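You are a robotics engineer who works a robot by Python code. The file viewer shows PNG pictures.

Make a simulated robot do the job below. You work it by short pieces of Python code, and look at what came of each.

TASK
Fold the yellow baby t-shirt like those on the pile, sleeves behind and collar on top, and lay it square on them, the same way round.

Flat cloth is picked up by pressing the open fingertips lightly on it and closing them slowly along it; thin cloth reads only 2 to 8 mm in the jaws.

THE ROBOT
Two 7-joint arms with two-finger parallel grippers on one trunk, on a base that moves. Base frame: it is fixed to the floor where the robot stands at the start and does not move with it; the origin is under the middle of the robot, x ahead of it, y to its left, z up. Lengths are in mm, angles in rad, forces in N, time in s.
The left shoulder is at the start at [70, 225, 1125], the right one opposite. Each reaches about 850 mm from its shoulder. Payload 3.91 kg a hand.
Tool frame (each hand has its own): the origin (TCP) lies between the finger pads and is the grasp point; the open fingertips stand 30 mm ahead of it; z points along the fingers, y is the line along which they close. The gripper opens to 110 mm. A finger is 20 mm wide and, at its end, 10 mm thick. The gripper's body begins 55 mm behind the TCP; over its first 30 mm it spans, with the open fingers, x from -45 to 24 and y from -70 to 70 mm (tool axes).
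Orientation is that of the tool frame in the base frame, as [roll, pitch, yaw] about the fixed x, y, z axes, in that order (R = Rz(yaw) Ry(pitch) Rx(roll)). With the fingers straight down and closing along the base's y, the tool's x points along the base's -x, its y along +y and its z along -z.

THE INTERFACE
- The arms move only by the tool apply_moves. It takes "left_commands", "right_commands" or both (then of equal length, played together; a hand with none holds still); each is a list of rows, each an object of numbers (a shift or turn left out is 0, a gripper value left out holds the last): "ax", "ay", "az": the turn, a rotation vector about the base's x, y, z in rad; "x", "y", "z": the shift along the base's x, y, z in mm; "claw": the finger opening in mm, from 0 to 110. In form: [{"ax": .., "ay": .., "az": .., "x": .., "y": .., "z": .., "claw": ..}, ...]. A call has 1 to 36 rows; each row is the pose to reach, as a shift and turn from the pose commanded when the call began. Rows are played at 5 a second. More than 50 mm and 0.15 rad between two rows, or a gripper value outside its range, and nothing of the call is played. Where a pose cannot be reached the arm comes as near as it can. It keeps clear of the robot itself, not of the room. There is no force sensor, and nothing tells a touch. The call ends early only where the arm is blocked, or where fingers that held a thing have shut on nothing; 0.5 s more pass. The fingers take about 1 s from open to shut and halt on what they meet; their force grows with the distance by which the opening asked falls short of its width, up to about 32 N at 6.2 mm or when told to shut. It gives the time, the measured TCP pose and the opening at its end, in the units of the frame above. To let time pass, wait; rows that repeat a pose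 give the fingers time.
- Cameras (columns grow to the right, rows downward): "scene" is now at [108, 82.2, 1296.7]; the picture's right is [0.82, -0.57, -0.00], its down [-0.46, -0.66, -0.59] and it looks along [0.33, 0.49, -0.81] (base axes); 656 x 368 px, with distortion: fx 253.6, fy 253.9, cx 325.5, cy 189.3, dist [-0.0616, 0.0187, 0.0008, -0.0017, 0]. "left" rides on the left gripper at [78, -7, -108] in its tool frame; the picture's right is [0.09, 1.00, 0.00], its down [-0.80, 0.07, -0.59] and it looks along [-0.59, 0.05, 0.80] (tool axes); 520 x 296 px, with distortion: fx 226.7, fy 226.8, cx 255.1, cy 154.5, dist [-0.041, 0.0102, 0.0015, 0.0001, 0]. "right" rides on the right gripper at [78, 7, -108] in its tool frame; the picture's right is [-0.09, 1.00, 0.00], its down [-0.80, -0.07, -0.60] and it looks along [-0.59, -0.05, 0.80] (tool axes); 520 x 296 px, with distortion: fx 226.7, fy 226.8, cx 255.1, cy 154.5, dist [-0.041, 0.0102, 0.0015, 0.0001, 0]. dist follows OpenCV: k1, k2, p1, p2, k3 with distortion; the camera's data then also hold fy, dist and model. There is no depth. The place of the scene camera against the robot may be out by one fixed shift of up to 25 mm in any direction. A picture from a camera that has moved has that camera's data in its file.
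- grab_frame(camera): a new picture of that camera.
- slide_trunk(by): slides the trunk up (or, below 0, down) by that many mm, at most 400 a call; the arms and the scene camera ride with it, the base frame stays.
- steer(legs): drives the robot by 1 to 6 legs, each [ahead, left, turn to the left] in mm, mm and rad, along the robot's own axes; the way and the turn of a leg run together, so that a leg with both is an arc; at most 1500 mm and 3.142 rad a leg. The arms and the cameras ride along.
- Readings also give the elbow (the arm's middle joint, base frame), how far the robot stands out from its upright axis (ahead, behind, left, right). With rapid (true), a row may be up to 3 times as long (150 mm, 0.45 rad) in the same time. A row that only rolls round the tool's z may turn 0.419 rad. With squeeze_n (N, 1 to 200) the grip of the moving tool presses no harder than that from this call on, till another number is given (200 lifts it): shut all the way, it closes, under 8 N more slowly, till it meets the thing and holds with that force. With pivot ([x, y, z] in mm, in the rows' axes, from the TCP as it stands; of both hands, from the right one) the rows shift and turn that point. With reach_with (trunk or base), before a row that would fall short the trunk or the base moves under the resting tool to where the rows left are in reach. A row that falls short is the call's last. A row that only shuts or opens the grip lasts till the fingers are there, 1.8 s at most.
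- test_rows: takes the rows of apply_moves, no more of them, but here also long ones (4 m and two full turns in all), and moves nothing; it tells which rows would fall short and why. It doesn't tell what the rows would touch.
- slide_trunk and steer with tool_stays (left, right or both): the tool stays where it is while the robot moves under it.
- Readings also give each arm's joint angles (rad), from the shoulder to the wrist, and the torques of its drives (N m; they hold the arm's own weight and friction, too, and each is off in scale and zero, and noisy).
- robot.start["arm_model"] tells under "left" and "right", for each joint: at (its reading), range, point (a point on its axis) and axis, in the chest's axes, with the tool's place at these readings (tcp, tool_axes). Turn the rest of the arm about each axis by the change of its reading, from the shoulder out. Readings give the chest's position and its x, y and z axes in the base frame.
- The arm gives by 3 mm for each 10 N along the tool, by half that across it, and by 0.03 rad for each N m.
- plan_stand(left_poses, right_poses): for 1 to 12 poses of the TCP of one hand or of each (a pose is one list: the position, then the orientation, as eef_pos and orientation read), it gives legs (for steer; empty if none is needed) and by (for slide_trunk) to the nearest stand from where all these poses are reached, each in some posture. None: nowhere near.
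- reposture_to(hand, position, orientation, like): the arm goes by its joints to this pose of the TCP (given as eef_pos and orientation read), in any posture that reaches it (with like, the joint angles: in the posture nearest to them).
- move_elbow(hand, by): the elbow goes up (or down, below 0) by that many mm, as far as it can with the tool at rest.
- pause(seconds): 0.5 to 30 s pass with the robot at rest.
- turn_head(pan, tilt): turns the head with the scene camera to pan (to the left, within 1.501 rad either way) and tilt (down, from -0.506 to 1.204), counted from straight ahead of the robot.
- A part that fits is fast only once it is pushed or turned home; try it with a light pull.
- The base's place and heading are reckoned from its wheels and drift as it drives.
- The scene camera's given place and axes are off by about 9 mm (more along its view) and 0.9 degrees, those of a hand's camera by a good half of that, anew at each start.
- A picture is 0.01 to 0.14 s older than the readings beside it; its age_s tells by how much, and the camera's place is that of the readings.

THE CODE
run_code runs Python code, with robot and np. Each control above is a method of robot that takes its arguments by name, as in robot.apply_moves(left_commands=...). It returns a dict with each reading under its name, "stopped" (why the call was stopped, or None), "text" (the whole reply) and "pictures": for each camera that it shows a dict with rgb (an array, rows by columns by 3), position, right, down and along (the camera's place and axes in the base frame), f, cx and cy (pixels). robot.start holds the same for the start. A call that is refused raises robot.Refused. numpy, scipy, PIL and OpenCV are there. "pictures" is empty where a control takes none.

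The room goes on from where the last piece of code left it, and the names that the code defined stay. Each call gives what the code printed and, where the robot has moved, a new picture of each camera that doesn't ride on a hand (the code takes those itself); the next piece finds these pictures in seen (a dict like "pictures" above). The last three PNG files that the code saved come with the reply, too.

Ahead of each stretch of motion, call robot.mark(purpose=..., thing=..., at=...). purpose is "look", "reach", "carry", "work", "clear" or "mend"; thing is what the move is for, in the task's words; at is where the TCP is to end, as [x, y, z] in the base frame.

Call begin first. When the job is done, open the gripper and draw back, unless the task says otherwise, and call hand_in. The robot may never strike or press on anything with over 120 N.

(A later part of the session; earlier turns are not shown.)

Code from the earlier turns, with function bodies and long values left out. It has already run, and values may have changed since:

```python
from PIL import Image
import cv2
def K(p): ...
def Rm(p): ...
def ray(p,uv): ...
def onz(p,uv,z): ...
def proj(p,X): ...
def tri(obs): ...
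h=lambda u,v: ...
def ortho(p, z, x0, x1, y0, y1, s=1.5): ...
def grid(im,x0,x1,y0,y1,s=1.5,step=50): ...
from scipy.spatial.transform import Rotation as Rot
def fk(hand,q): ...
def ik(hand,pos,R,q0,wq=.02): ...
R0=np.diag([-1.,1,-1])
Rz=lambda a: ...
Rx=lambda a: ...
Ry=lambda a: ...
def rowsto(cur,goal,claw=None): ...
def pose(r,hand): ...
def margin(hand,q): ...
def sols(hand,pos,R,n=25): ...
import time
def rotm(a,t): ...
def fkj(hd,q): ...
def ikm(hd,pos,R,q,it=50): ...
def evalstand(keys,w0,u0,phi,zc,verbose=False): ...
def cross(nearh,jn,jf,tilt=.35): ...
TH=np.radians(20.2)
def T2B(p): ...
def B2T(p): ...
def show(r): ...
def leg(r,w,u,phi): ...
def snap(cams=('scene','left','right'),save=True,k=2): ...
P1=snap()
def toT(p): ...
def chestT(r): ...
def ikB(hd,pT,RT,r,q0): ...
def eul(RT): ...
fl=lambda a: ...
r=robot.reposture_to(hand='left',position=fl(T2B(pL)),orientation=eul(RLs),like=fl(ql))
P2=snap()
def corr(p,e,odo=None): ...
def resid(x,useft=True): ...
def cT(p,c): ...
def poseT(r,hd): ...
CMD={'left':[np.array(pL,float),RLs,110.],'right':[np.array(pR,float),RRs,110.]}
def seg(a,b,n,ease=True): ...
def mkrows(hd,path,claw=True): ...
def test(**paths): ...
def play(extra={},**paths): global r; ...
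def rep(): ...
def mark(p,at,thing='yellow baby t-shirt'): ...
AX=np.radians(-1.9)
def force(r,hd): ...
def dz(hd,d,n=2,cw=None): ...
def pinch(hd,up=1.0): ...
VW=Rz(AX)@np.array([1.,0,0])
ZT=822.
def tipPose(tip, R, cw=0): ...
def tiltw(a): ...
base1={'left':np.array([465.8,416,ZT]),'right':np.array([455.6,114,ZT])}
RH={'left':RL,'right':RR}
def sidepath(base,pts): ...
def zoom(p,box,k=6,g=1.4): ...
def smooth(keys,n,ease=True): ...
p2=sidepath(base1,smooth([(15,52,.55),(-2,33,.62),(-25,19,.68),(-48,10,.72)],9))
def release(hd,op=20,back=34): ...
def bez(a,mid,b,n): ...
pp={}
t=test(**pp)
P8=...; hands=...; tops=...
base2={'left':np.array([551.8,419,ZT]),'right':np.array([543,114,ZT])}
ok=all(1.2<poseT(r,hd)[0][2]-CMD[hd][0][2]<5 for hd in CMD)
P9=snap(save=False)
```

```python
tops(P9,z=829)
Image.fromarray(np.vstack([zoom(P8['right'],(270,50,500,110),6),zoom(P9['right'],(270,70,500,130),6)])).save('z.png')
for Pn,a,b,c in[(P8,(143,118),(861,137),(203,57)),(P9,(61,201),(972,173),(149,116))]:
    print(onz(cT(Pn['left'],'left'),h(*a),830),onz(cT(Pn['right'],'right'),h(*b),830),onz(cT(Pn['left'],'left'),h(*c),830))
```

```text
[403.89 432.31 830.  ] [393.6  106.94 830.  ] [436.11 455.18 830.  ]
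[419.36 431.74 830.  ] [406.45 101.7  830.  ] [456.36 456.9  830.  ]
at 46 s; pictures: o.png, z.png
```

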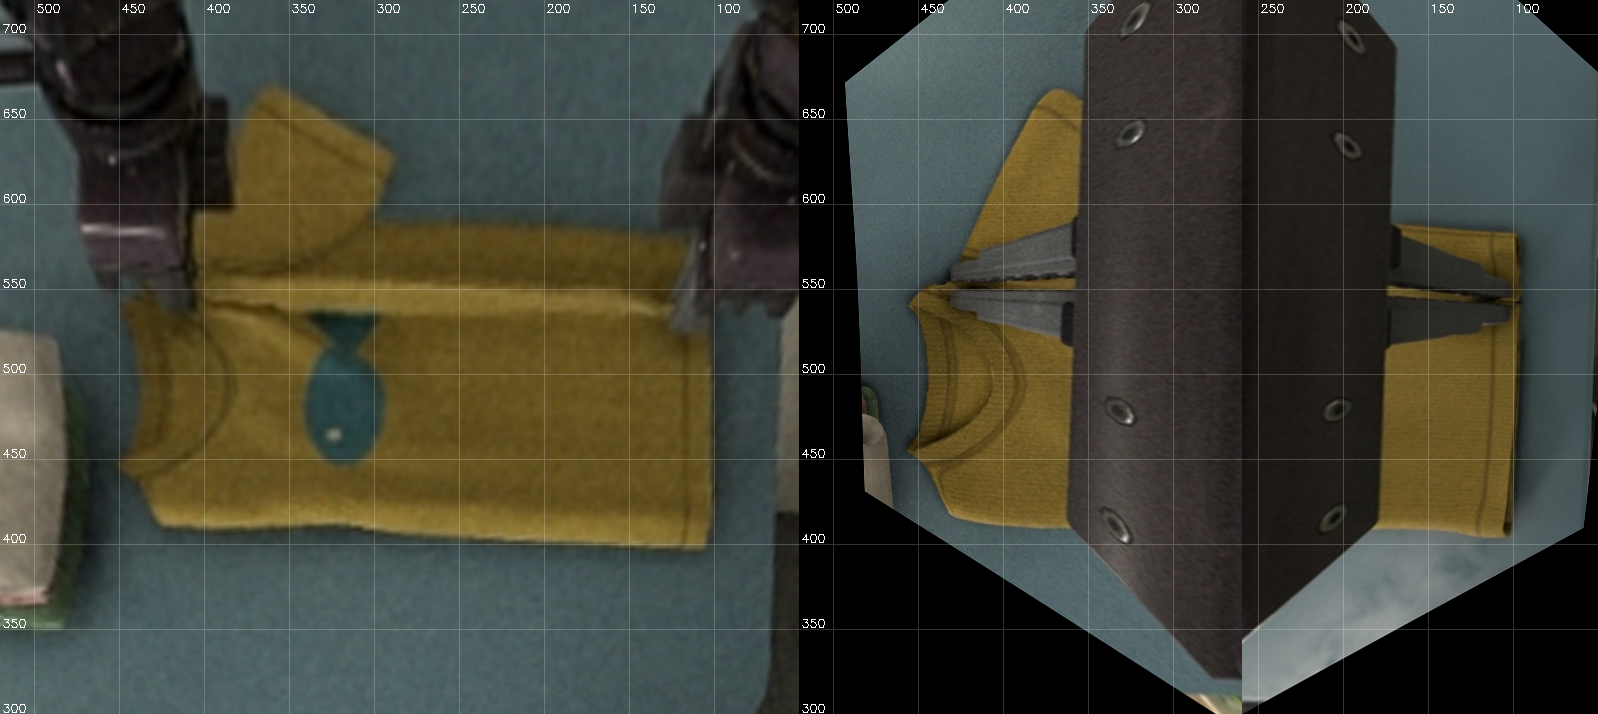

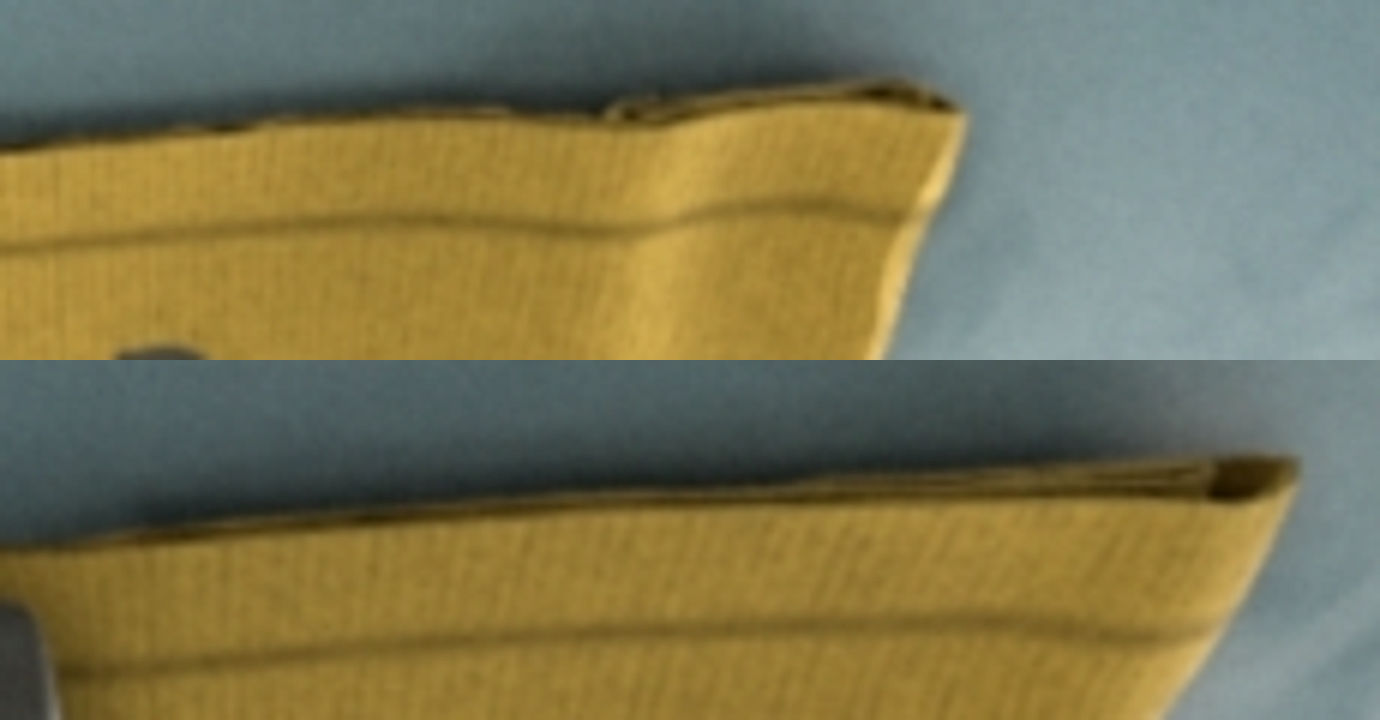

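```python
up2=smooth([(0,0,0),(-12,40,0),(-42,80,-.03),(-88,112,-.12),(-140,126,-.28)],14)
def down2(k=1.):return smooth([(-140,126,-.28),(-113,104,-.42*k),(-73,66,-.52*k),(-45,36,-.6*k),(-26,20,-.64*k),(-13,10,-.66*k)],17)
for k in[1,.8,.65]:
    pp=sidepath(base2,np.vstack([up2,down2(k)]));print(k);test(**pp)
c=cT(P2['left'],'left');d=cT(P2['right'],'right')
print(r['chest position'],B2T(r['chest position']))
print(robot.plan_stand(**{hd+'_poses':[fl(T2B(p[0]))+eul(p[1]) for p in sidepath(base2,np.vstack([up2,down2(1)]))[hd][::5]] for hd in CMD})['text'])
```

```text
1
left hand would fall short: row 26, 27, 28, 29, 30, 31 (row 26: joint 3, 5 at its end (1 is at the shoulder); short by 10.0 mm and 0.017 rad; another posture of the arm reaches the last pose; with reach_with the robot looks for a place from which the rows are in reach)
right hand would fall short: row 27, 28, 29, 30, 31 (row 27: joint 3, 5 at its end (1 is at the shoulder); short by 9.0 mm and 0.017 rad; the last pose is in reach with the trunk moved by 50.0 mm; with reach_with the robot looks for a place from which the rows are in reach)
0.8
left hand would fall short: row 29, 30, 31 (row 29: joint 3 at its end (1 is at the shoulder); short by 10.0 mm and 0.017 rad; another posture of the arm reaches the last pose; with reach_with the robot looks for a place from which the rows are in reach)
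right hand would fall short: row 31 (row 31: joint 3 at its end (1 is at the shoulder); short by 8.0 mm and 0.017 rad; the last pose is in reach with the trunk moved by 50.0 mm; with reach_with the robot looks for a place from which the rows are in reach)
0.65
every row is in reach
[-82.7, 293.9, 1249.0] [  23.87  304.38 1249.  ]
legs: [[150.0, 0.0, 0.0]]
by: 0.0
at 46 s; pictures: scene
```

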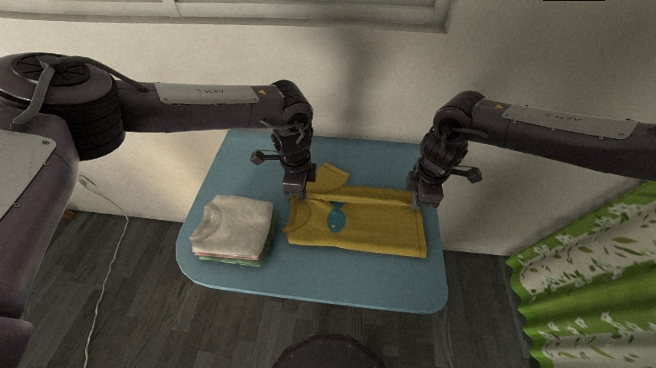

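```python
pp=sidepath(base2,up2);mark('work',pp['left'][-1][0]);play(**pp)
P10=snap()
```

```text
t 49.2 stopped None
left [420.2  423.56 977.4 ] err [0.04 0.19 0.57] rot [-0.11  0.27  0.22] w 4.3 tq [15.11, -1.05, 7.09, -1.65, -0.22, 0.19, -0.05]
right [411.28 118.69 977.1 ] err [-0.08  0.32  0.27] rot [-0.17 -0.02 -0.09] w 3.5 tq [14.17, -1.5, 5.69, -3.46, -0.24, 0.16, -0.17]
["left joints allow a turn about the tool's z of: [4.363, -1.745]", "right joints allow a turn about the tool's z of: [1.745, -4.189]"]
at 50 s; pictures: scene, scene.png, left.png, right.png
```

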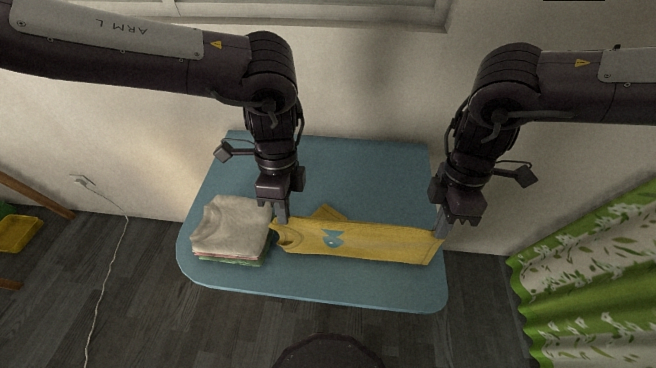

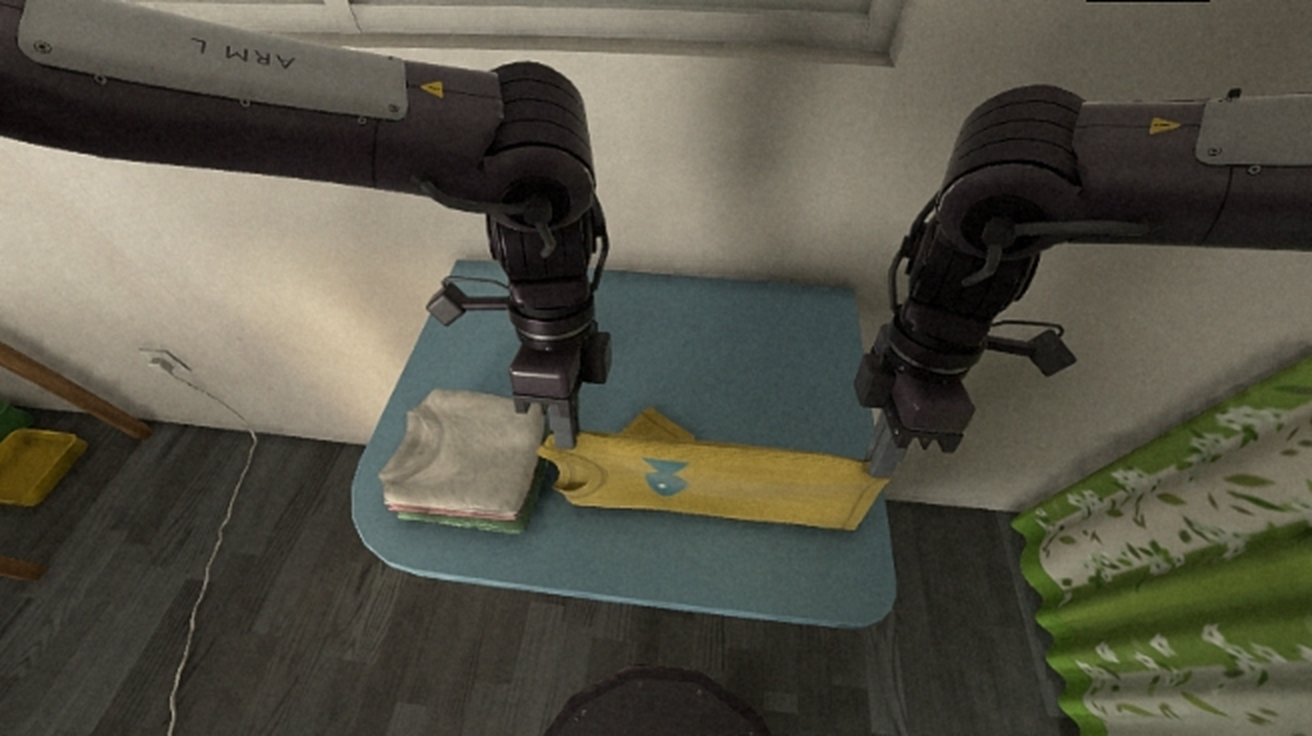

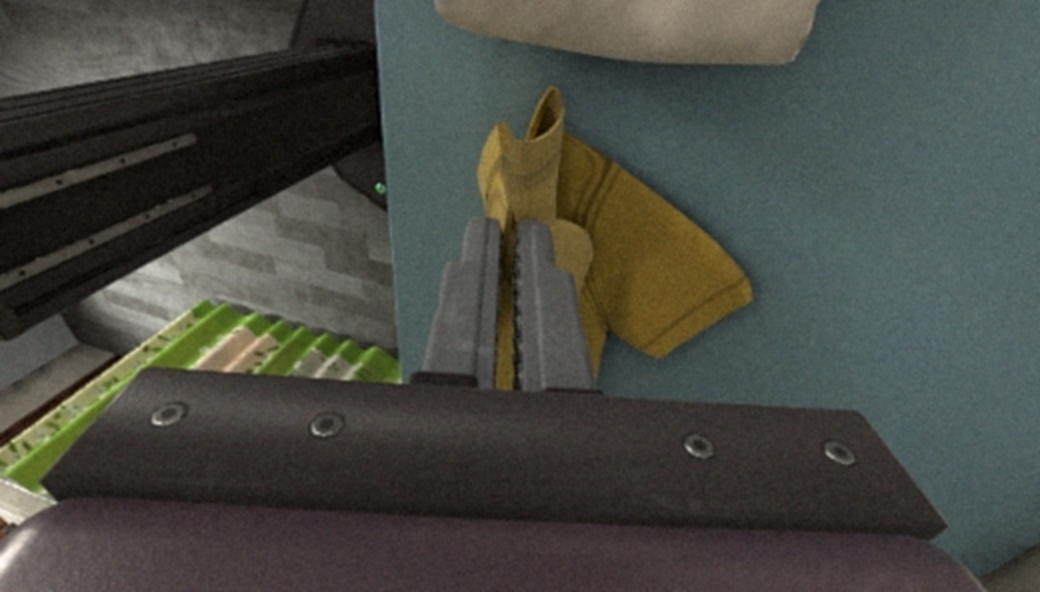

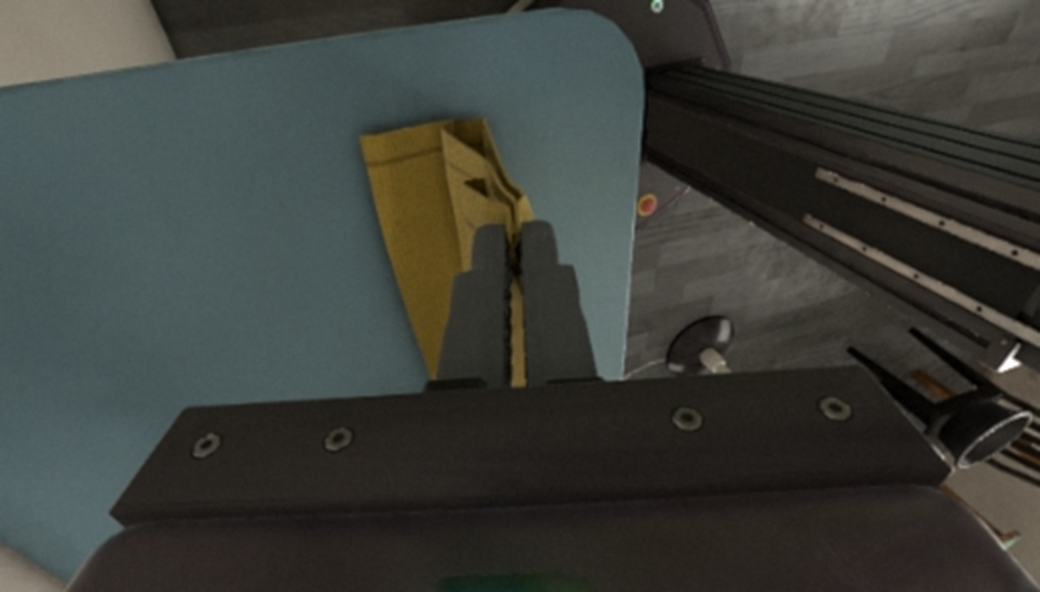

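```python
a=np.hstack([zoom(P10['right'],(170,45,290,165),6,1.7),zoom(P10['left'],(220,35,340,155),6,1.7)])
Image.fromarray(a).save('z.png')
cr_=cT(P10['right'],'right');cl_=cT(P10['left'],'left')
def onu(p,uv,u):
    o,d=ray(p,uv);return o+d*(u-o[1])/d[1]
print('near flap end',onz(cr_,h(361,136),824),'bend',onz(cr_,h(484,118),828))
print('far flap edge',onu(cr_,h(442,128),100),onu(cr_,h(464,180),102))
print('near sleeve tip',onz(cl_,h(751,295),824),'far sleeve',onu(cl_,h(592,245),360))
```

```text
near flap end [447.95 102.   824.  ] bend [382.77 104.94 828.  ]
far flap edge [408.46 100.   850.44] [411.89 102.   920.05]
near sleeve tip [528.04 352.06 824.  ] far sleeve [430.87 360.   814.39]
at 50 s; pictures: z.png
```

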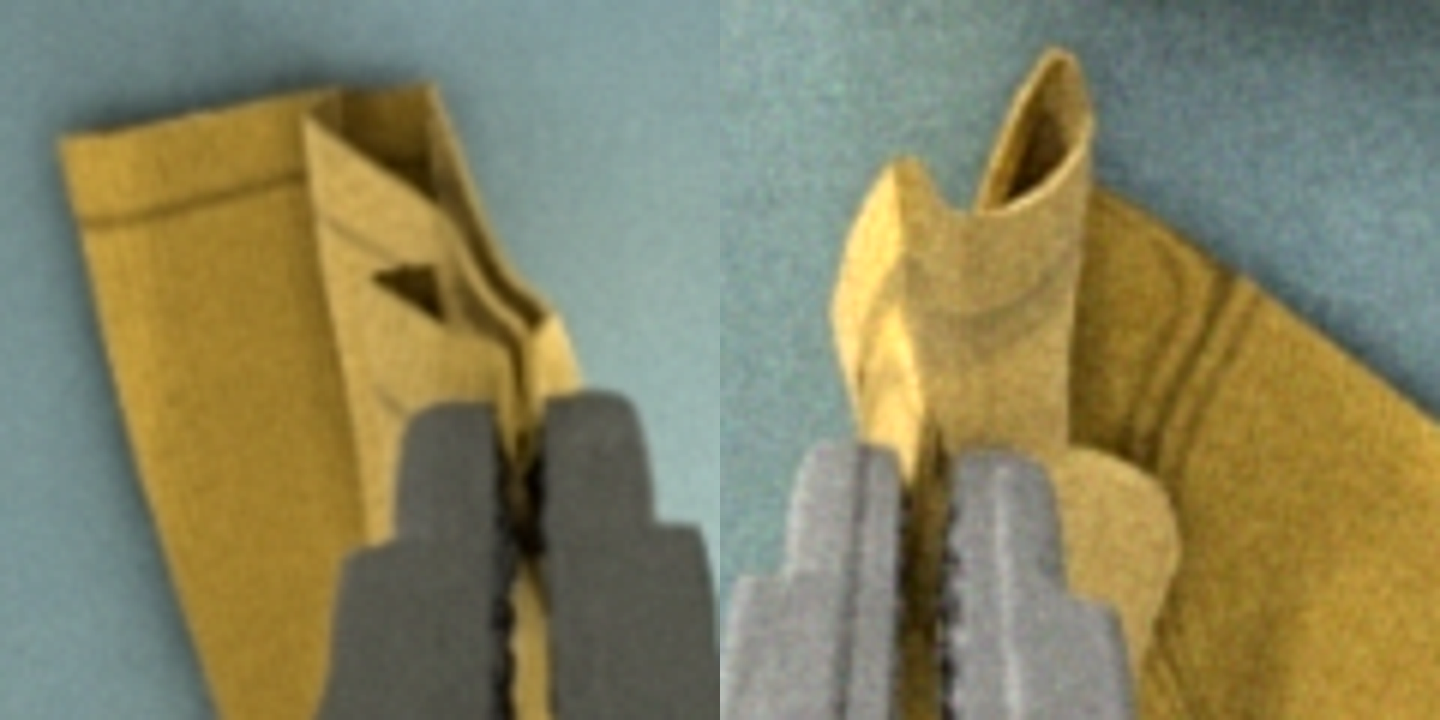

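```python
def planeview(p,o,ex,ey,W,H,s=6,g=1.7):
    a,b=np.meshgrid(np.arange(0,W,1/s),np.arange(0,H,1/s))
    pts=np.array(o)+a.ravel()[:,None]*np.array(ex)+b.ravel()[:,None]*np.array(ey)
    uv=proj(p,pts).reshape(a.shape+(2,)).astype('f4')
    return np.clip(cv2.remap(p['rgb'],uv[...,0],uv[...,1],cv2.INTER_CUBIC)*g,0,255).astype('u1')
Image.fromarray(planeview(cr_,[350,103,975],[1,0,0],[0,0,-1],120,165,s=5)).save('z.png')
```

```text
at 50 s; pictures: z.png
```

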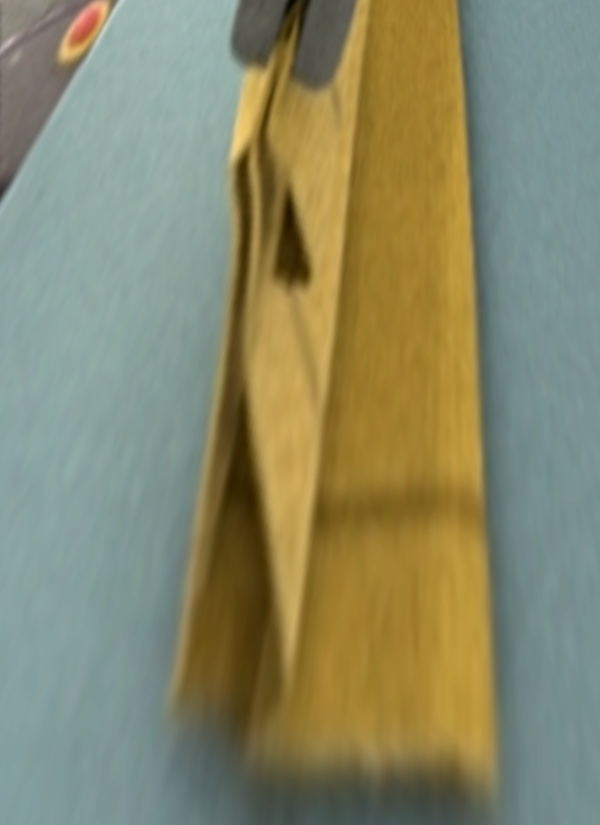

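```python
d2=smooth([(-140,126,-.28),(-133,113,-.38),(-104,96,-.45),(-73,66,-.46),(-46,36,-.46),(-26,19,-.45),(-11,9,-.43)],20)
pp=sidepath(base2,d2);t=test(**pp)
if 'every row' in t:
    mark('work',pp['left'][-1][0]);play(**pp)
    P11=snap()
```

```text
every row is in reach
t 55.0 stopped None
left [555.34 417.84 857.9 ] err [ 2.03 -1.11 -0.37] rot [ 0.29 -0.03 -0.01] w 4.3 tq [20.1, 0.32, 2.55, -4.49, -0.48, 0.2, 0.05]
right [544.69 113.5  858.5 ] err [ 0.19 -0.45  0.23] rot [ 0.    0.09 -0.09] w 3.5 tq [19.73, -0.08, 2.5, -5.73, -0.4, 0.03, -0.07]
["left joints allow a turn about the tool's z of: [3.665, -2.443]", "right joints allow a turn about the tool's z of: [2.443, -3.84]"]
at 55 s; pictures: scene, scene.png, left.png, right.png
```

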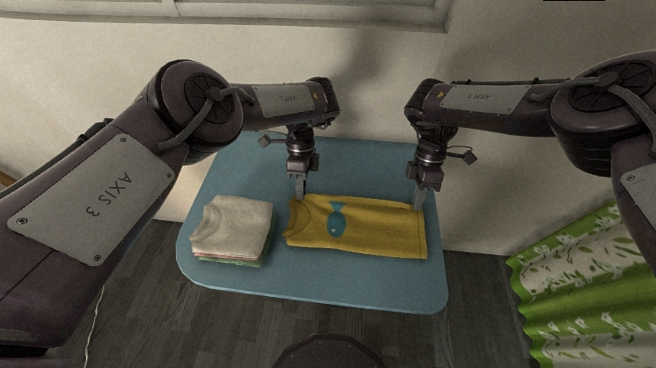

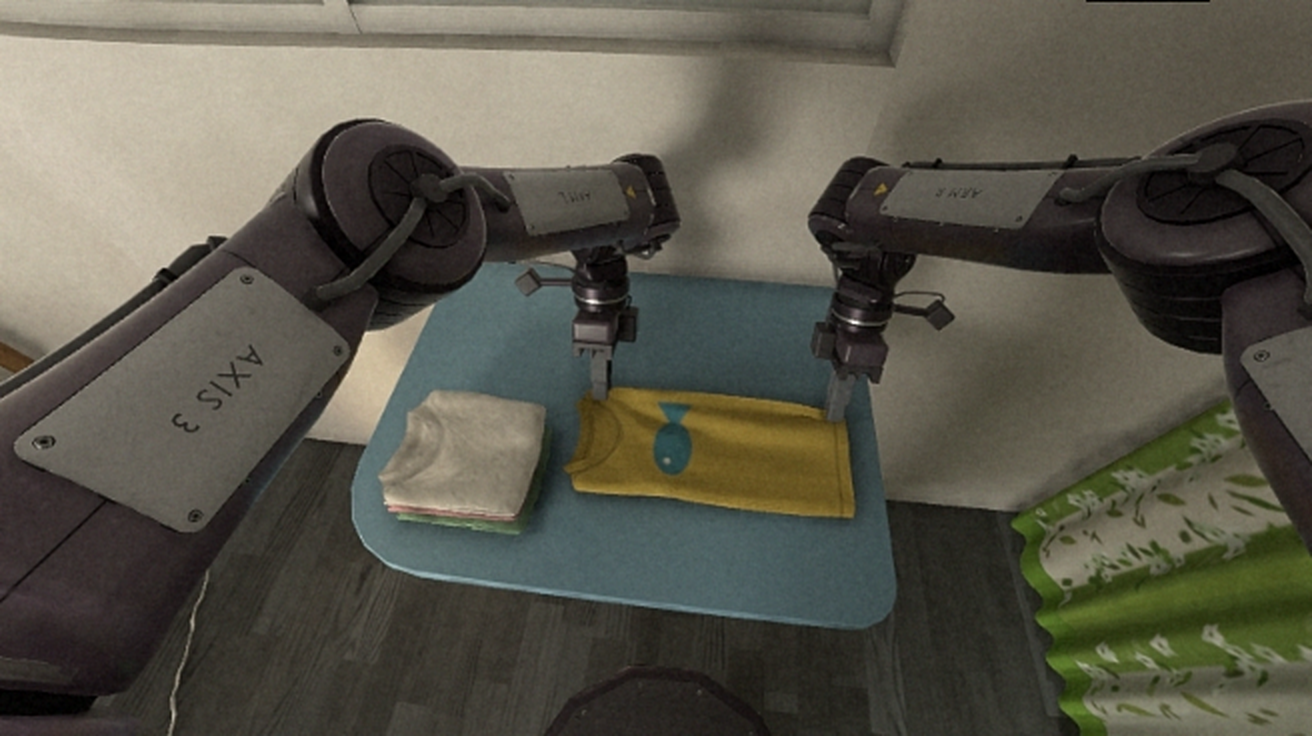

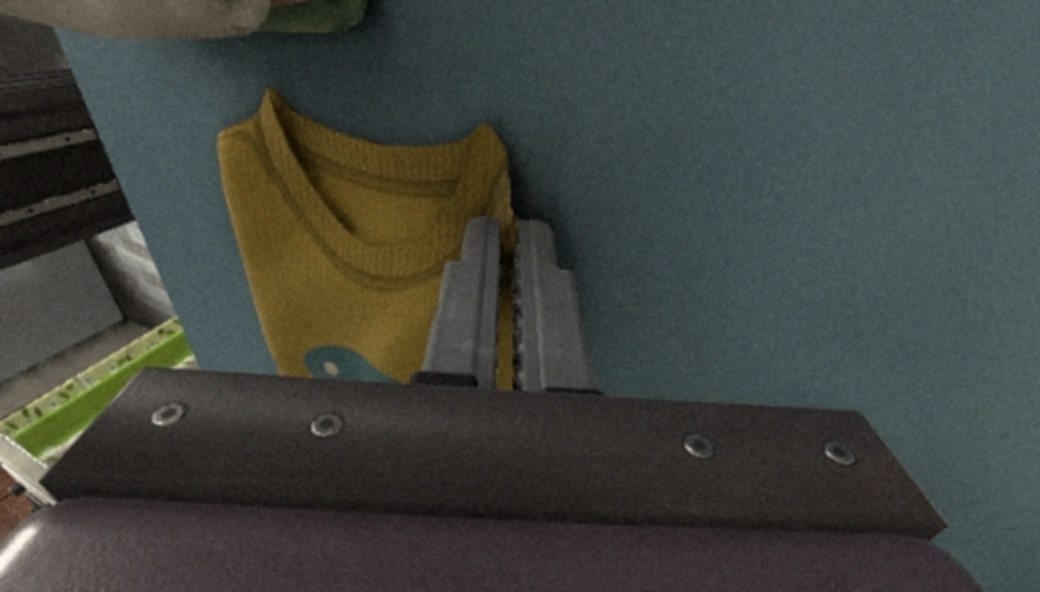

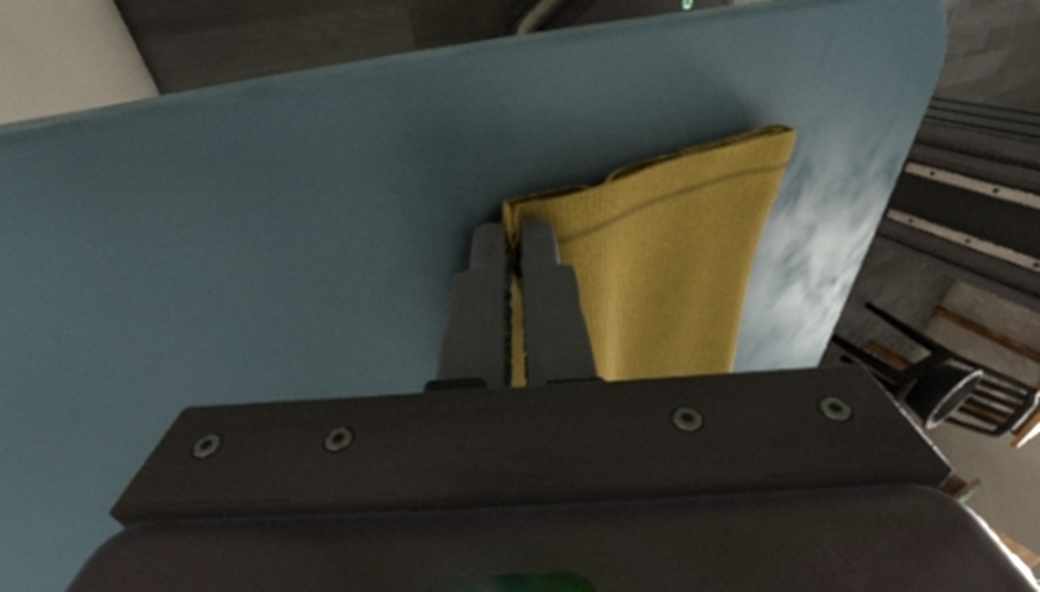

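```python
def segd(a,b,c,d):
    s=np.linspace(0,1,12)[:,None];A=a+(b-a)*s;C=c+(d-c)*s
    return np.linalg.norm(A[:,None]-C[None],axis=2).min()
def R3(hd,tilt,splay=.12,yaw=AX):
    # tilt>0: fingers point toward +u; splay: wrists lean apart
    if hd=='left':return Rz(yaw)@Rx(tilt)@Ry(-splay)@R0
    return Rz(yaw)@Rx(tilt)@Ry(splay)@Rz(np.pi)@R0
print(R3('left',.3)[:,2],R3('right',.3)[:,2])
K3=[(473,267,822,0),(460,330,1050,0),(432,690,1050,.25),(432,600,970,.45),(432,487,880,.6)]
def ev3(w0,u0,phi,zc,verbose=False):
    ms=[];ds=[];Rs=Rz(-phi)
    q={'left':np.array([1.9,.5,-2.1,1.8,-1,.2,2.5]),'right':np.array([1.9,.5,-2.1,1.6,-1,.2,-.4])}
    for w,u,z,tl in K3:
        pt={}
        for hd,dw in[('left',-60),('right',60)]:
            R=R3(hd,tl);p=tipPose([w+dw,u,z],R)[0];pos=Rs@(p-[w0,u0,zc])-[3,2.6,0]
            qq,m,pts=ikm(hd,pos,Rs@R,q[hd],25);ms.append(m);pt[hd]=pts
            if m>-1:q[hd]=qq
            if verbose:print(hd,(w,u,z),qq,round(m,2),(Rz(phi)@pts[3]+[w0,u0,zc]).round())
        ds.append(min(segd(pt['left'][i],pt['left'][i+1],pt['right'][j],pt['right'][j+1]) for i in(3,4,5) for j in(3,4,5)))
    return np.array(ms),np.array(ds)
res=[];t=time.time()
for zc in[1250,1320,1390]:
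  for w0 in[20,80]:
    for u0 in[190,250,310,370]:
      for phi in[.2,.4,.6,.8]:
        m,d=ev3(w0,u0,phi,zc);res.append((m.min(),zc,w0,u0,phi,m,d.round()))
res.sort(key=lambda r:-r[0]);print(time.time()-t)
for x in res[:14]:print(x[1:])
```

```text
[ 0.13  0.29 -0.95] [-0.11  0.3  -0.95]
4.750301361083984
(1390, 80, 190, 0.8, array([0.13, 0.55, 0.24, 0.29, 0.39, 0.27, 0.3 , 0.64, 0.08, 0.63]), array([159., 159., 151., 159., 157.]))
(1320, 80, 190, 0.8, array([0.1 , 0.5 , 0.26, 0.25, 0.36, 0.29, 0.31, 0.62, 0.08, 0.62]), array([159., 159., 147., 159., 159.]))
(1250, 80, 190, 0.8, array([0.06, 0.37, 0.25, 0.21, 0.33, 0.28, 0.33, 0.6 , 0.08, 0.58]), array([159., 159., 140., 159., 159.]))
(1390, 20, 250, 0.6, array([0.03, 0.53, 0.2 , 0.31, 0.35, 0.09, 0.26, 0.59, 0.03, 0.62]), array([159., 159., 130., 159., 153.]))
(1320, 20, 250, 0.6, array([0.03, 0.47, 0.2 , 0.27, 0.32, 0.12, 0.27, 0.6 , 0.03, 0.62]), array([159., 159., 131., 159., 159.]))
(1390, 80, 250, 0.6, array([0.15, 0.54, 0.11, 0.32, 0.32, 0.17, 0.24, 0.64, 0.01, 0.62]), array([159., 159., 149., 159., 158.]))
(1320, 80, 250, 0.6, array([0.12, 0.48, 0.05, 0.3 , 0.29, 0.19, 0.25, 0.62, 0.01, 0.6 ]), array([159., 159., 147., 159., 159.]))
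(1250, 20, 250, 0.6, array([0.01, 0.37, 0.18, 0.23, 0.3 , 0.12, 0.29, 0.59, 0.03, 0.61]), array([159., 152., 127., 159., 159.]))
(1320, 20, 310, 0.4, array([ 0.06,  0.45,  0.02,  0.3 ,  0.26,  0.03,  0.15,  0.58, -0.01,
        0.6 ]), array([152., 157., 129., 159., 159.]))
(1390, 20, 310, 0.4, array([ 0.06,  0.52,  0.08,  0.33,  0.29, -0.01,  0.19,  0.56, -0.01,
        0.61]), array([159., 159., 125., 153., 153.]))
(1390, 80, 250, 0.8, array([ 0.04,  0.55,  0.09,  0.22,  0.37,  0.51,  0.26,  0.62, -0.01,
        0.62]), array([159., 159., 159., 159., 155.]))
(1320, 20, 190, 0.8, array([-0.02,  0.49,  0.14,  0.22,  0.36,  0.21,  0.3 ,  0.63,  0.05,
        0.64]), array([159., 159., 130., 159., 159.]))
(1390, 20, 190, 0.8, array([-0.02,  0.55,  0.14,  0.28,  0.38,  0.15,  0.3 ,  0.62,  0.1 ,
        0.65]), array([159., 159., 131., 159., 159.]))
(1250, 20, 190, 0.8, array([-0.04,  0.36,  0.17,  0.17,  0.34,  0.16,  0.31,  0.61,  0.03,
        0.63]), array([159., 156., 125., 159., 159.]))
at 55 s; pictures: none, as the robot has not moved
```

```python
ev3(80,190,.8,1320,True);print();ev3(50,240,.6,1320,True)
K3=[(473,267,822,0),(460,330,1050,0),(432,690,1050,.25),(432,600,970,.4),(432,487,880,.5)]
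res=[]
for zc in[1250,1320]:
  for w0 in[50,80,110]:
    for u0 in[130,160,190,220,250]:
      for phi in[.55,.65,.75,.85]:
        m,d=ev3(w0,u0,phi,zc);res.append((m.min(),zc,w0,u0,phi,m,d.min().round()))
res.sort(key=lambda r:-r[0])
for x in res[:12]:print(x[1:])
```

```text
left (473, 267, 822) [ 1.05 -0.3  -1.82  1.26 -1.23 -0.52  2.26] 0.1 [ 212.  493. 1177.]
right (473, 267, 822) [ 1.37  1.02 -2.04  1.79 -0.97 -0.11 -0.02] 0.5 [ 583.   27. 1276.]
left (460, 330, 1050) [ 1.98 -0.14 -1.8   1.82 -1.14  0.21  2.73] 0.26 [ 200.  546. 1434.]
right (460, 330, 1050) [ 2.17  0.9  -2.23  2.05 -1.21  0.36  0.34] 0.25 [ 571.   46. 1422.]
left (432, 690, 1050) [ 2.03  0.42 -2.17  1.67 -1.11  0.11  1.93] 0.36 [  69.  651. 1437.]
right (432, 690, 1050) [ 1.79 -0.11 -2.13  0.77 -0.98  0.62  0.32] 0.29 [ 458.  323. 1374.]
left (432, 600, 970) [ 1.89  0.12 -2.21  1.8  -1.16 -0.22  2.35] 0.31 [ 153.  614. 1403.]
right (432, 600, 970) [ 1.62  0.45 -1.95  1.49 -0.76  0.05  0.31] 0.62 [ 565.  201. 1328.]
left (432, 487, 880) [ 1.55 -0.31 -2.24  1.57 -1.39 -0.41  2.69] 0.08 [ 238.  521. 1302.]
right (432, 487, 880) [ 1.32  0.86 -1.95  1.79 -0.43 -0.19 -0.03] 0.62 [ 585.   75. 1261.]

left (473, 267, 822) [ 1.06 -0.3  -1.79  1.19 -1.23 -0.51  2.39] 0.1 [ 241.  511. 1180.]
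right (473, 267, 822) [ 1.41  0.85 -2.06  1.64 -0.99 -0.03 -0.17] 0.47 [ 525.   30. 1277.]
left (460, 330, 1050) [ 1.93 -0.11 -1.78  1.79 -1.21  0.18  2.86] 0.14 [ 239.  574. 1422.]
right (460, 330, 1050) [ 2.13  0.73 -2.22  1.91 -1.17  0.42  0.17] 0.29 [ 509.   51. 1434.]
left (432, 690, 1050) [ 2.1   0.57 -2.21  1.86 -1.16  0.06  2.14] 0.31 [  88.  714. 1443.]
right (432, 690, 1050) [ 1.79 -0.29 -2.24  0.67 -0.9   0.77  0.29] 0.11 [ 407.  331. 1370.]
left (432, 600, 970) [ 1.93  0.15 -2.25  1.9  -1.2  -0.18  2.59] 0.27 [ 198.  646. 1414.]
right (432, 600, 970) [ 1.63  0.3  -1.96  1.39 -0.75  0.15  0.2 ] 0.61 [ 515.  197. 1329.]
left (432, 487, 880) [ 1.56 -0.32 -2.26  1.57 -1.42 -0.29  2.87] 0.04 [ 272.  529. 1306.]
right (432, 487, 880) [ 1.35  0.72 -1.96  1.68 -0.47 -0.06 -0.13] 0.61 [ 528.   67. 1261.]
(1320, 110, 160, 0.85, array([0.17, 0.51, 0.3 , 0.28, 0.36, 0.25, 0.34, 0.61, 0.19, 0.61]), np.float64(146.0))
(1320, 110, 190, 0.75, array([0.18, 0.5 , 0.18, 0.3 , 0.33, 0.2 , 0.31, 0.61, 0.15, 0.6 ]), np.float64(147.0))
(1250, 110, 190, 0.75, array([0.14, 0.38, 0.16, 0.27, 0.3 , 0.19, 0.32, 0.59, 0.17, 0.59]), np.float64(141.0))
(1320, 80, 190, 0.75, array([0.14, 0.49, 0.24, 0.28, 0.34, 0.18, 0.32, 0.61, 0.16, 0.61]), np.float64(141.0))
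(1250, 110, 160, 0.85, array([0.14, 0.38, 0.28, 0.24, 0.33, 0.23, 0.34, 0.59, 0.22, 0.6 ]), np.float64(140.0))
(1320, 80, 220, 0.65, array([0.15, 0.48, 0.13, 0.3 , 0.31, 0.13, 0.29, 0.6 , 0.13, 0.6 ]), np.float64(142.0))
(1320, 80, 160, 0.85, array([0.12, 0.5 , 0.28, 0.26, 0.37, 0.23, 0.34, 0.61, 0.19, 0.62]), np.float64(140.0))
(1320, 110, 190, 0.85, array([0.12, 0.52, 0.24, 0.24, 0.36, 0.4 , 0.33, 0.6 , 0.15, 0.6 ]), np.float64(156.0))
(1320, 110, 220, 0.75, array([0.12, 0.5 , 0.12, 0.26, 0.33, 0.35, 0.31, 0.6 , 0.11, 0.59]), np.float64(156.0))
(1320, 50, 220, 0.65, array([0.11, 0.48, 0.2 , 0.29, 0.32, 0.11, 0.3 , 0.59, 0.14, 0.6 ]), np.float64(135.0))
(1250, 80, 190, 0.75, array([0.11, 0.38, 0.22, 0.25, 0.31, 0.17, 0.33, 0.59, 0.19, 0.6 ]), np.float64(135.0))
(1250, 80, 220, 0.65, array([0.12, 0.38, 0.11, 0.27, 0.28, 0.13, 0.31, 0.59, 0.1 , 0.59]), np.float64(137.0))
at 55 s; pictures: none, as the robot has not moved
```

```python
pp={}
for hd in CMD:
    p,R,_=CMD[hd];tip=p+R[:,2]*30
    a=[tipPose(tip+[0,0,1],R,12),tipPose(tip+[0,0,2],R,22),tipPose(tip+[0,0,3],R,22)]
    b=[tipPose(tip+VW*d+[0,0,z],tiltw(t)@RH[hd],cw) for d,z,t,cw in[(3,10,-.39,24),(7,22,-.31,28),(8,38,-.22,34),(2,55,-.13,40),(-8,70,-.05,46),(-15,78,0,46)]]
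    pp[hd]=a+b
t=test(**pp)
if 'every row' in t:
    mark('clear',pp['left'][-1][0]);play(**pp)
    P12=snap(save=False);tops(P12,z=831);hands(P12)
c=cT(P10['right'],'right')
for uv in[(650,160),(830,258),(1000,345)]:print([onu(c,h(*uv),u) for u in(250,310)])
print(onz(cT(P1['scene'],'scene'),h(1015,520),0),onz(cT(P1['scene'],'scene'),h(1065,720),0))
```

```text
every row is in reach
t 57.7 stopped None
left [525.24 419.44 939.  ] err [-0.58 -0.43 -0.  ] rot [-0.12 -0.09 -0.13] w 46.4 tq [16.9, -0.23, 7.55, -1.96, 0.06, -0.01, -0.1]
right [516.13 114.63 939.4 ] err [-0.89 -0.23  0.4 ] rot [ 0.29 -0.03 -0.09] w 45.6 tq [15.45, -1.94, 6.01, -4.19, 0.16, -0.04, -0.15]
["left joints allow a turn about the tool's z of: [4.363, -1.92]", "right joints allow a turn about the tool's z of: [1.92, -4.189]"]
[array([137.85, 250.  , 591.15]), array([ 52.21, 310.  , 449.54])]
[array([132.67, 250.  , 853.28]), array([ 45.53, 310.  , 787.76])]
[array([124.23, 250.  , 967.53]), array([ 34.64, 310.  , 935.17])]
[ 725.18 -655.18    0.  ] [ 244.14 -624.94    0.  ]
at 58 s; pictures: scene, o.png, hands.png
```

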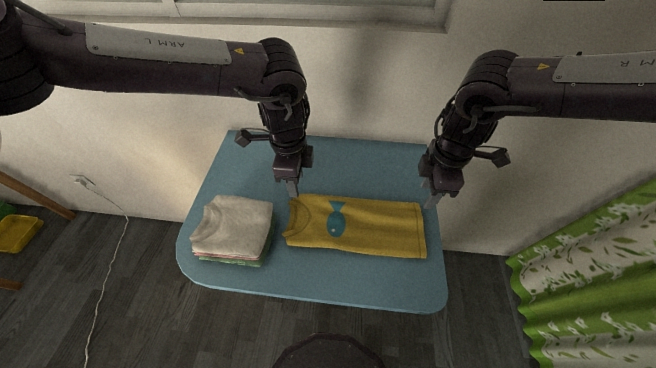

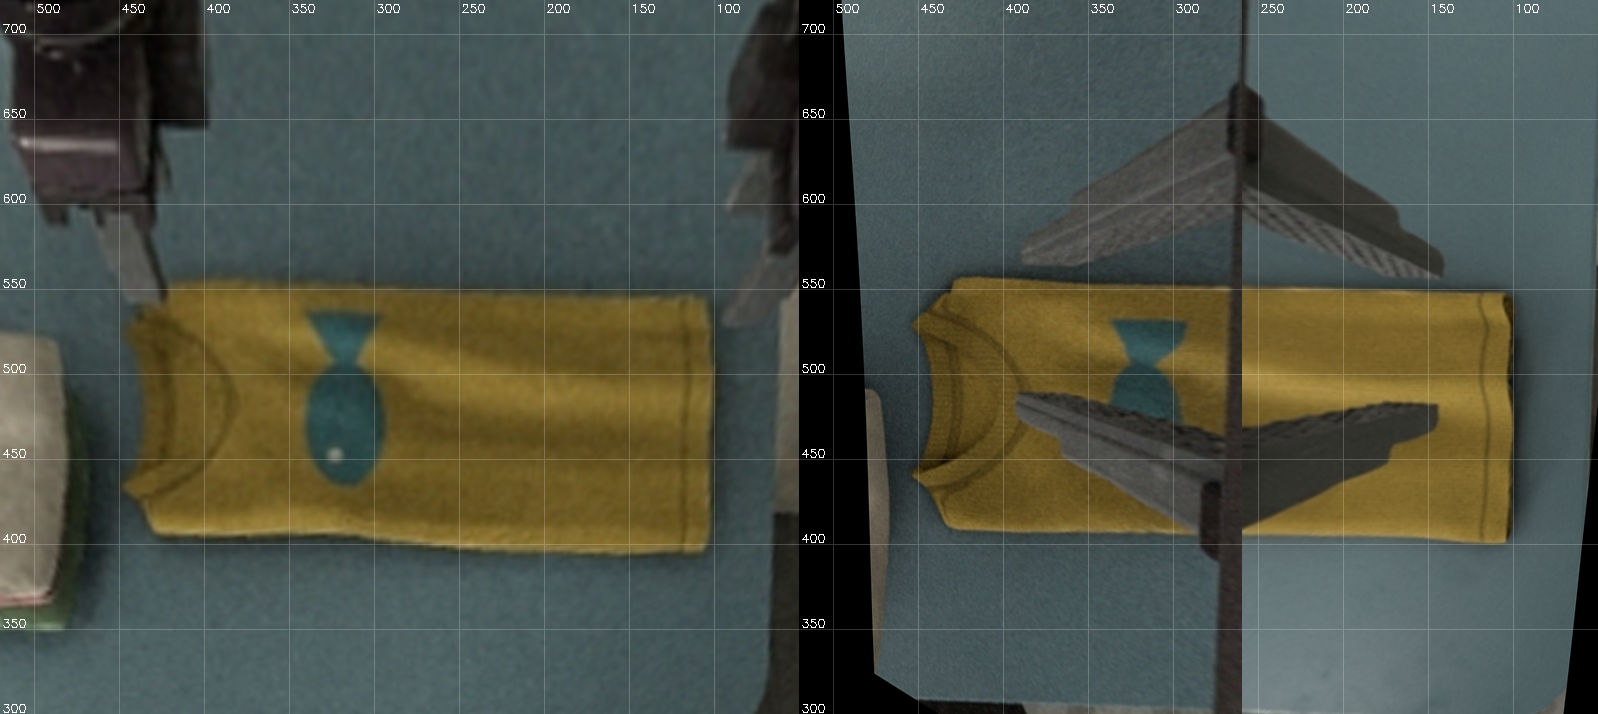

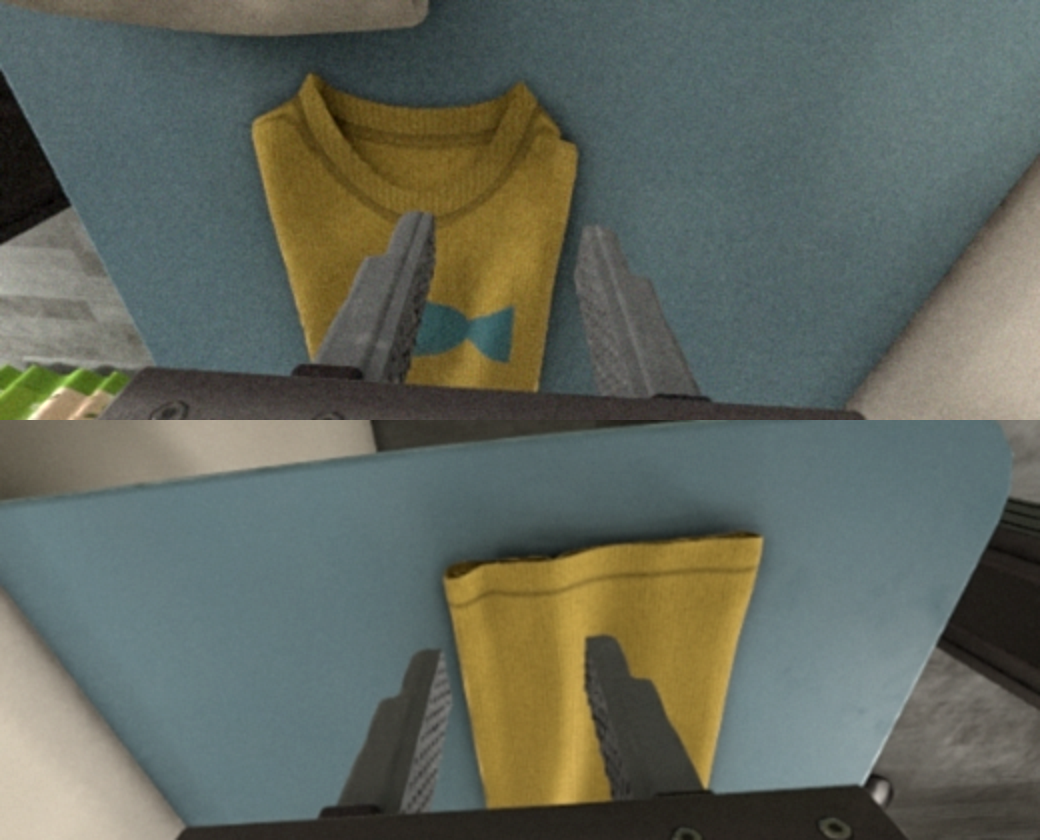

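```python
def emu(path,w0,u0,phi,dzc):
    x,y,hd=r['robot x, y, heading'];cur=B2T([x,y,0]);Rr=Rz(hd-TH-phi)
    return [[cur+Rr@(np.array(p)-[w0,u0,dzc]),Rr@R,cw] for p,R,cw in path]
def pair(keys,half=60,splay=.12,cw=0,yaw=AX):
    vw=Rz(yaw)@np.array([1.,0,0])
    return {hd:[tipPose(np.array([w,u,z])+vw*s*half,R3(hd,tl,splay,yaw),cw) for w,u,z,tl in keys] for hd,s in[('left',-1),('right',1)]}
keys=[(478,268,900,0),(478,268,822,0),(475,275,930,0),(465,320,1040,0),(445,500,1065,.1),(432,690,1050,.25),(432,600,970,.4),(432,487,880,.5),(432,460,940,.45)]
for sp in[0,.06,.12]:
    pp=pair(keys,splay=sp,cw=46);print(sp)
    test(**{hd:emu(pp[hd],80,200,.72,70) for hd in pp})
```

```text
0
left hand would fall short: row 2, 6 (row 2: the arm would meet the robot's body; short by 49.0 mm and 0.0 rad; another posture of the arm reaches the last pose; with reach_with the robot looks for a place from which the rows are in reach)
0.06
every row is in reach
0.12
every row is in reach
at 58 s; pictures: scene
```

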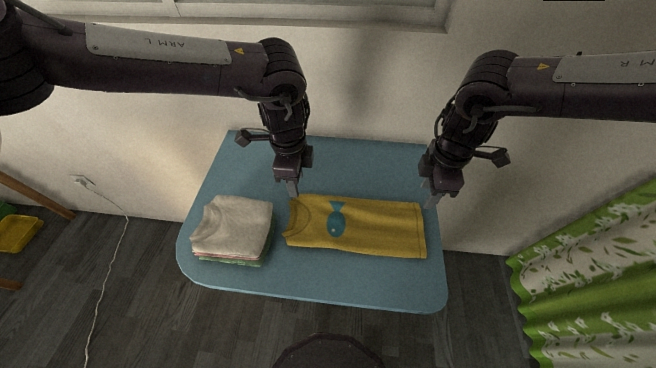

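```python
mark('reach',[418,268,852])
r=robot.slide_trunk(by=70)
r=robot.steer(legs=[leg(r,80,200,.72)]);show(r)
def sync():
    for hd in CMD:
        p,R=poseT(r,hd);CMD[hd]=[p,R,CMD[hd][2]]
sync();print(CMD)
P13=snap()
```

```text
stopped None
time 61.3
left_eef_pos [151.4, 715.1, 1008.8]
left_orientation [3.14, 0.003, 2.599]
left_width 46.4
left_joint angles [1.829, 0.426, -2.077, 1.613, -1.159, 0.213, 1.136]
right_eef_pos [412.5, 558.7, 1008.9]
right_orientation [-3.142, 0.003, -0.545]
right_width 45.6
right_joint angles [1.918, 0.614, -2.199, 1.723, -1.107, 0.215, 1.107]
robot x, y, heading [4.0, 216.0, 1.062]
chest position [8.1, 222.1, 1318.0]
{'left': [array([ 389.01,  618.84, 1008.8 ]), array([[-0.63,  0.78,  0.  ],
       [ 0.78,  0.63, -0.  ],
       [-0.  ,  0.  , -1.  ]]), 46], 'right': [array([ 580.05,  381.9 , 1008.9 ]), array([[ 0.62, -0.78, -0.  ],
       [-0.78, -0.62,  0.  ],
       [-0.  ,  0.  , -1.  ]]), 46]}
at 61 s; pictures: scene, scene.png, left.png, right.png
```

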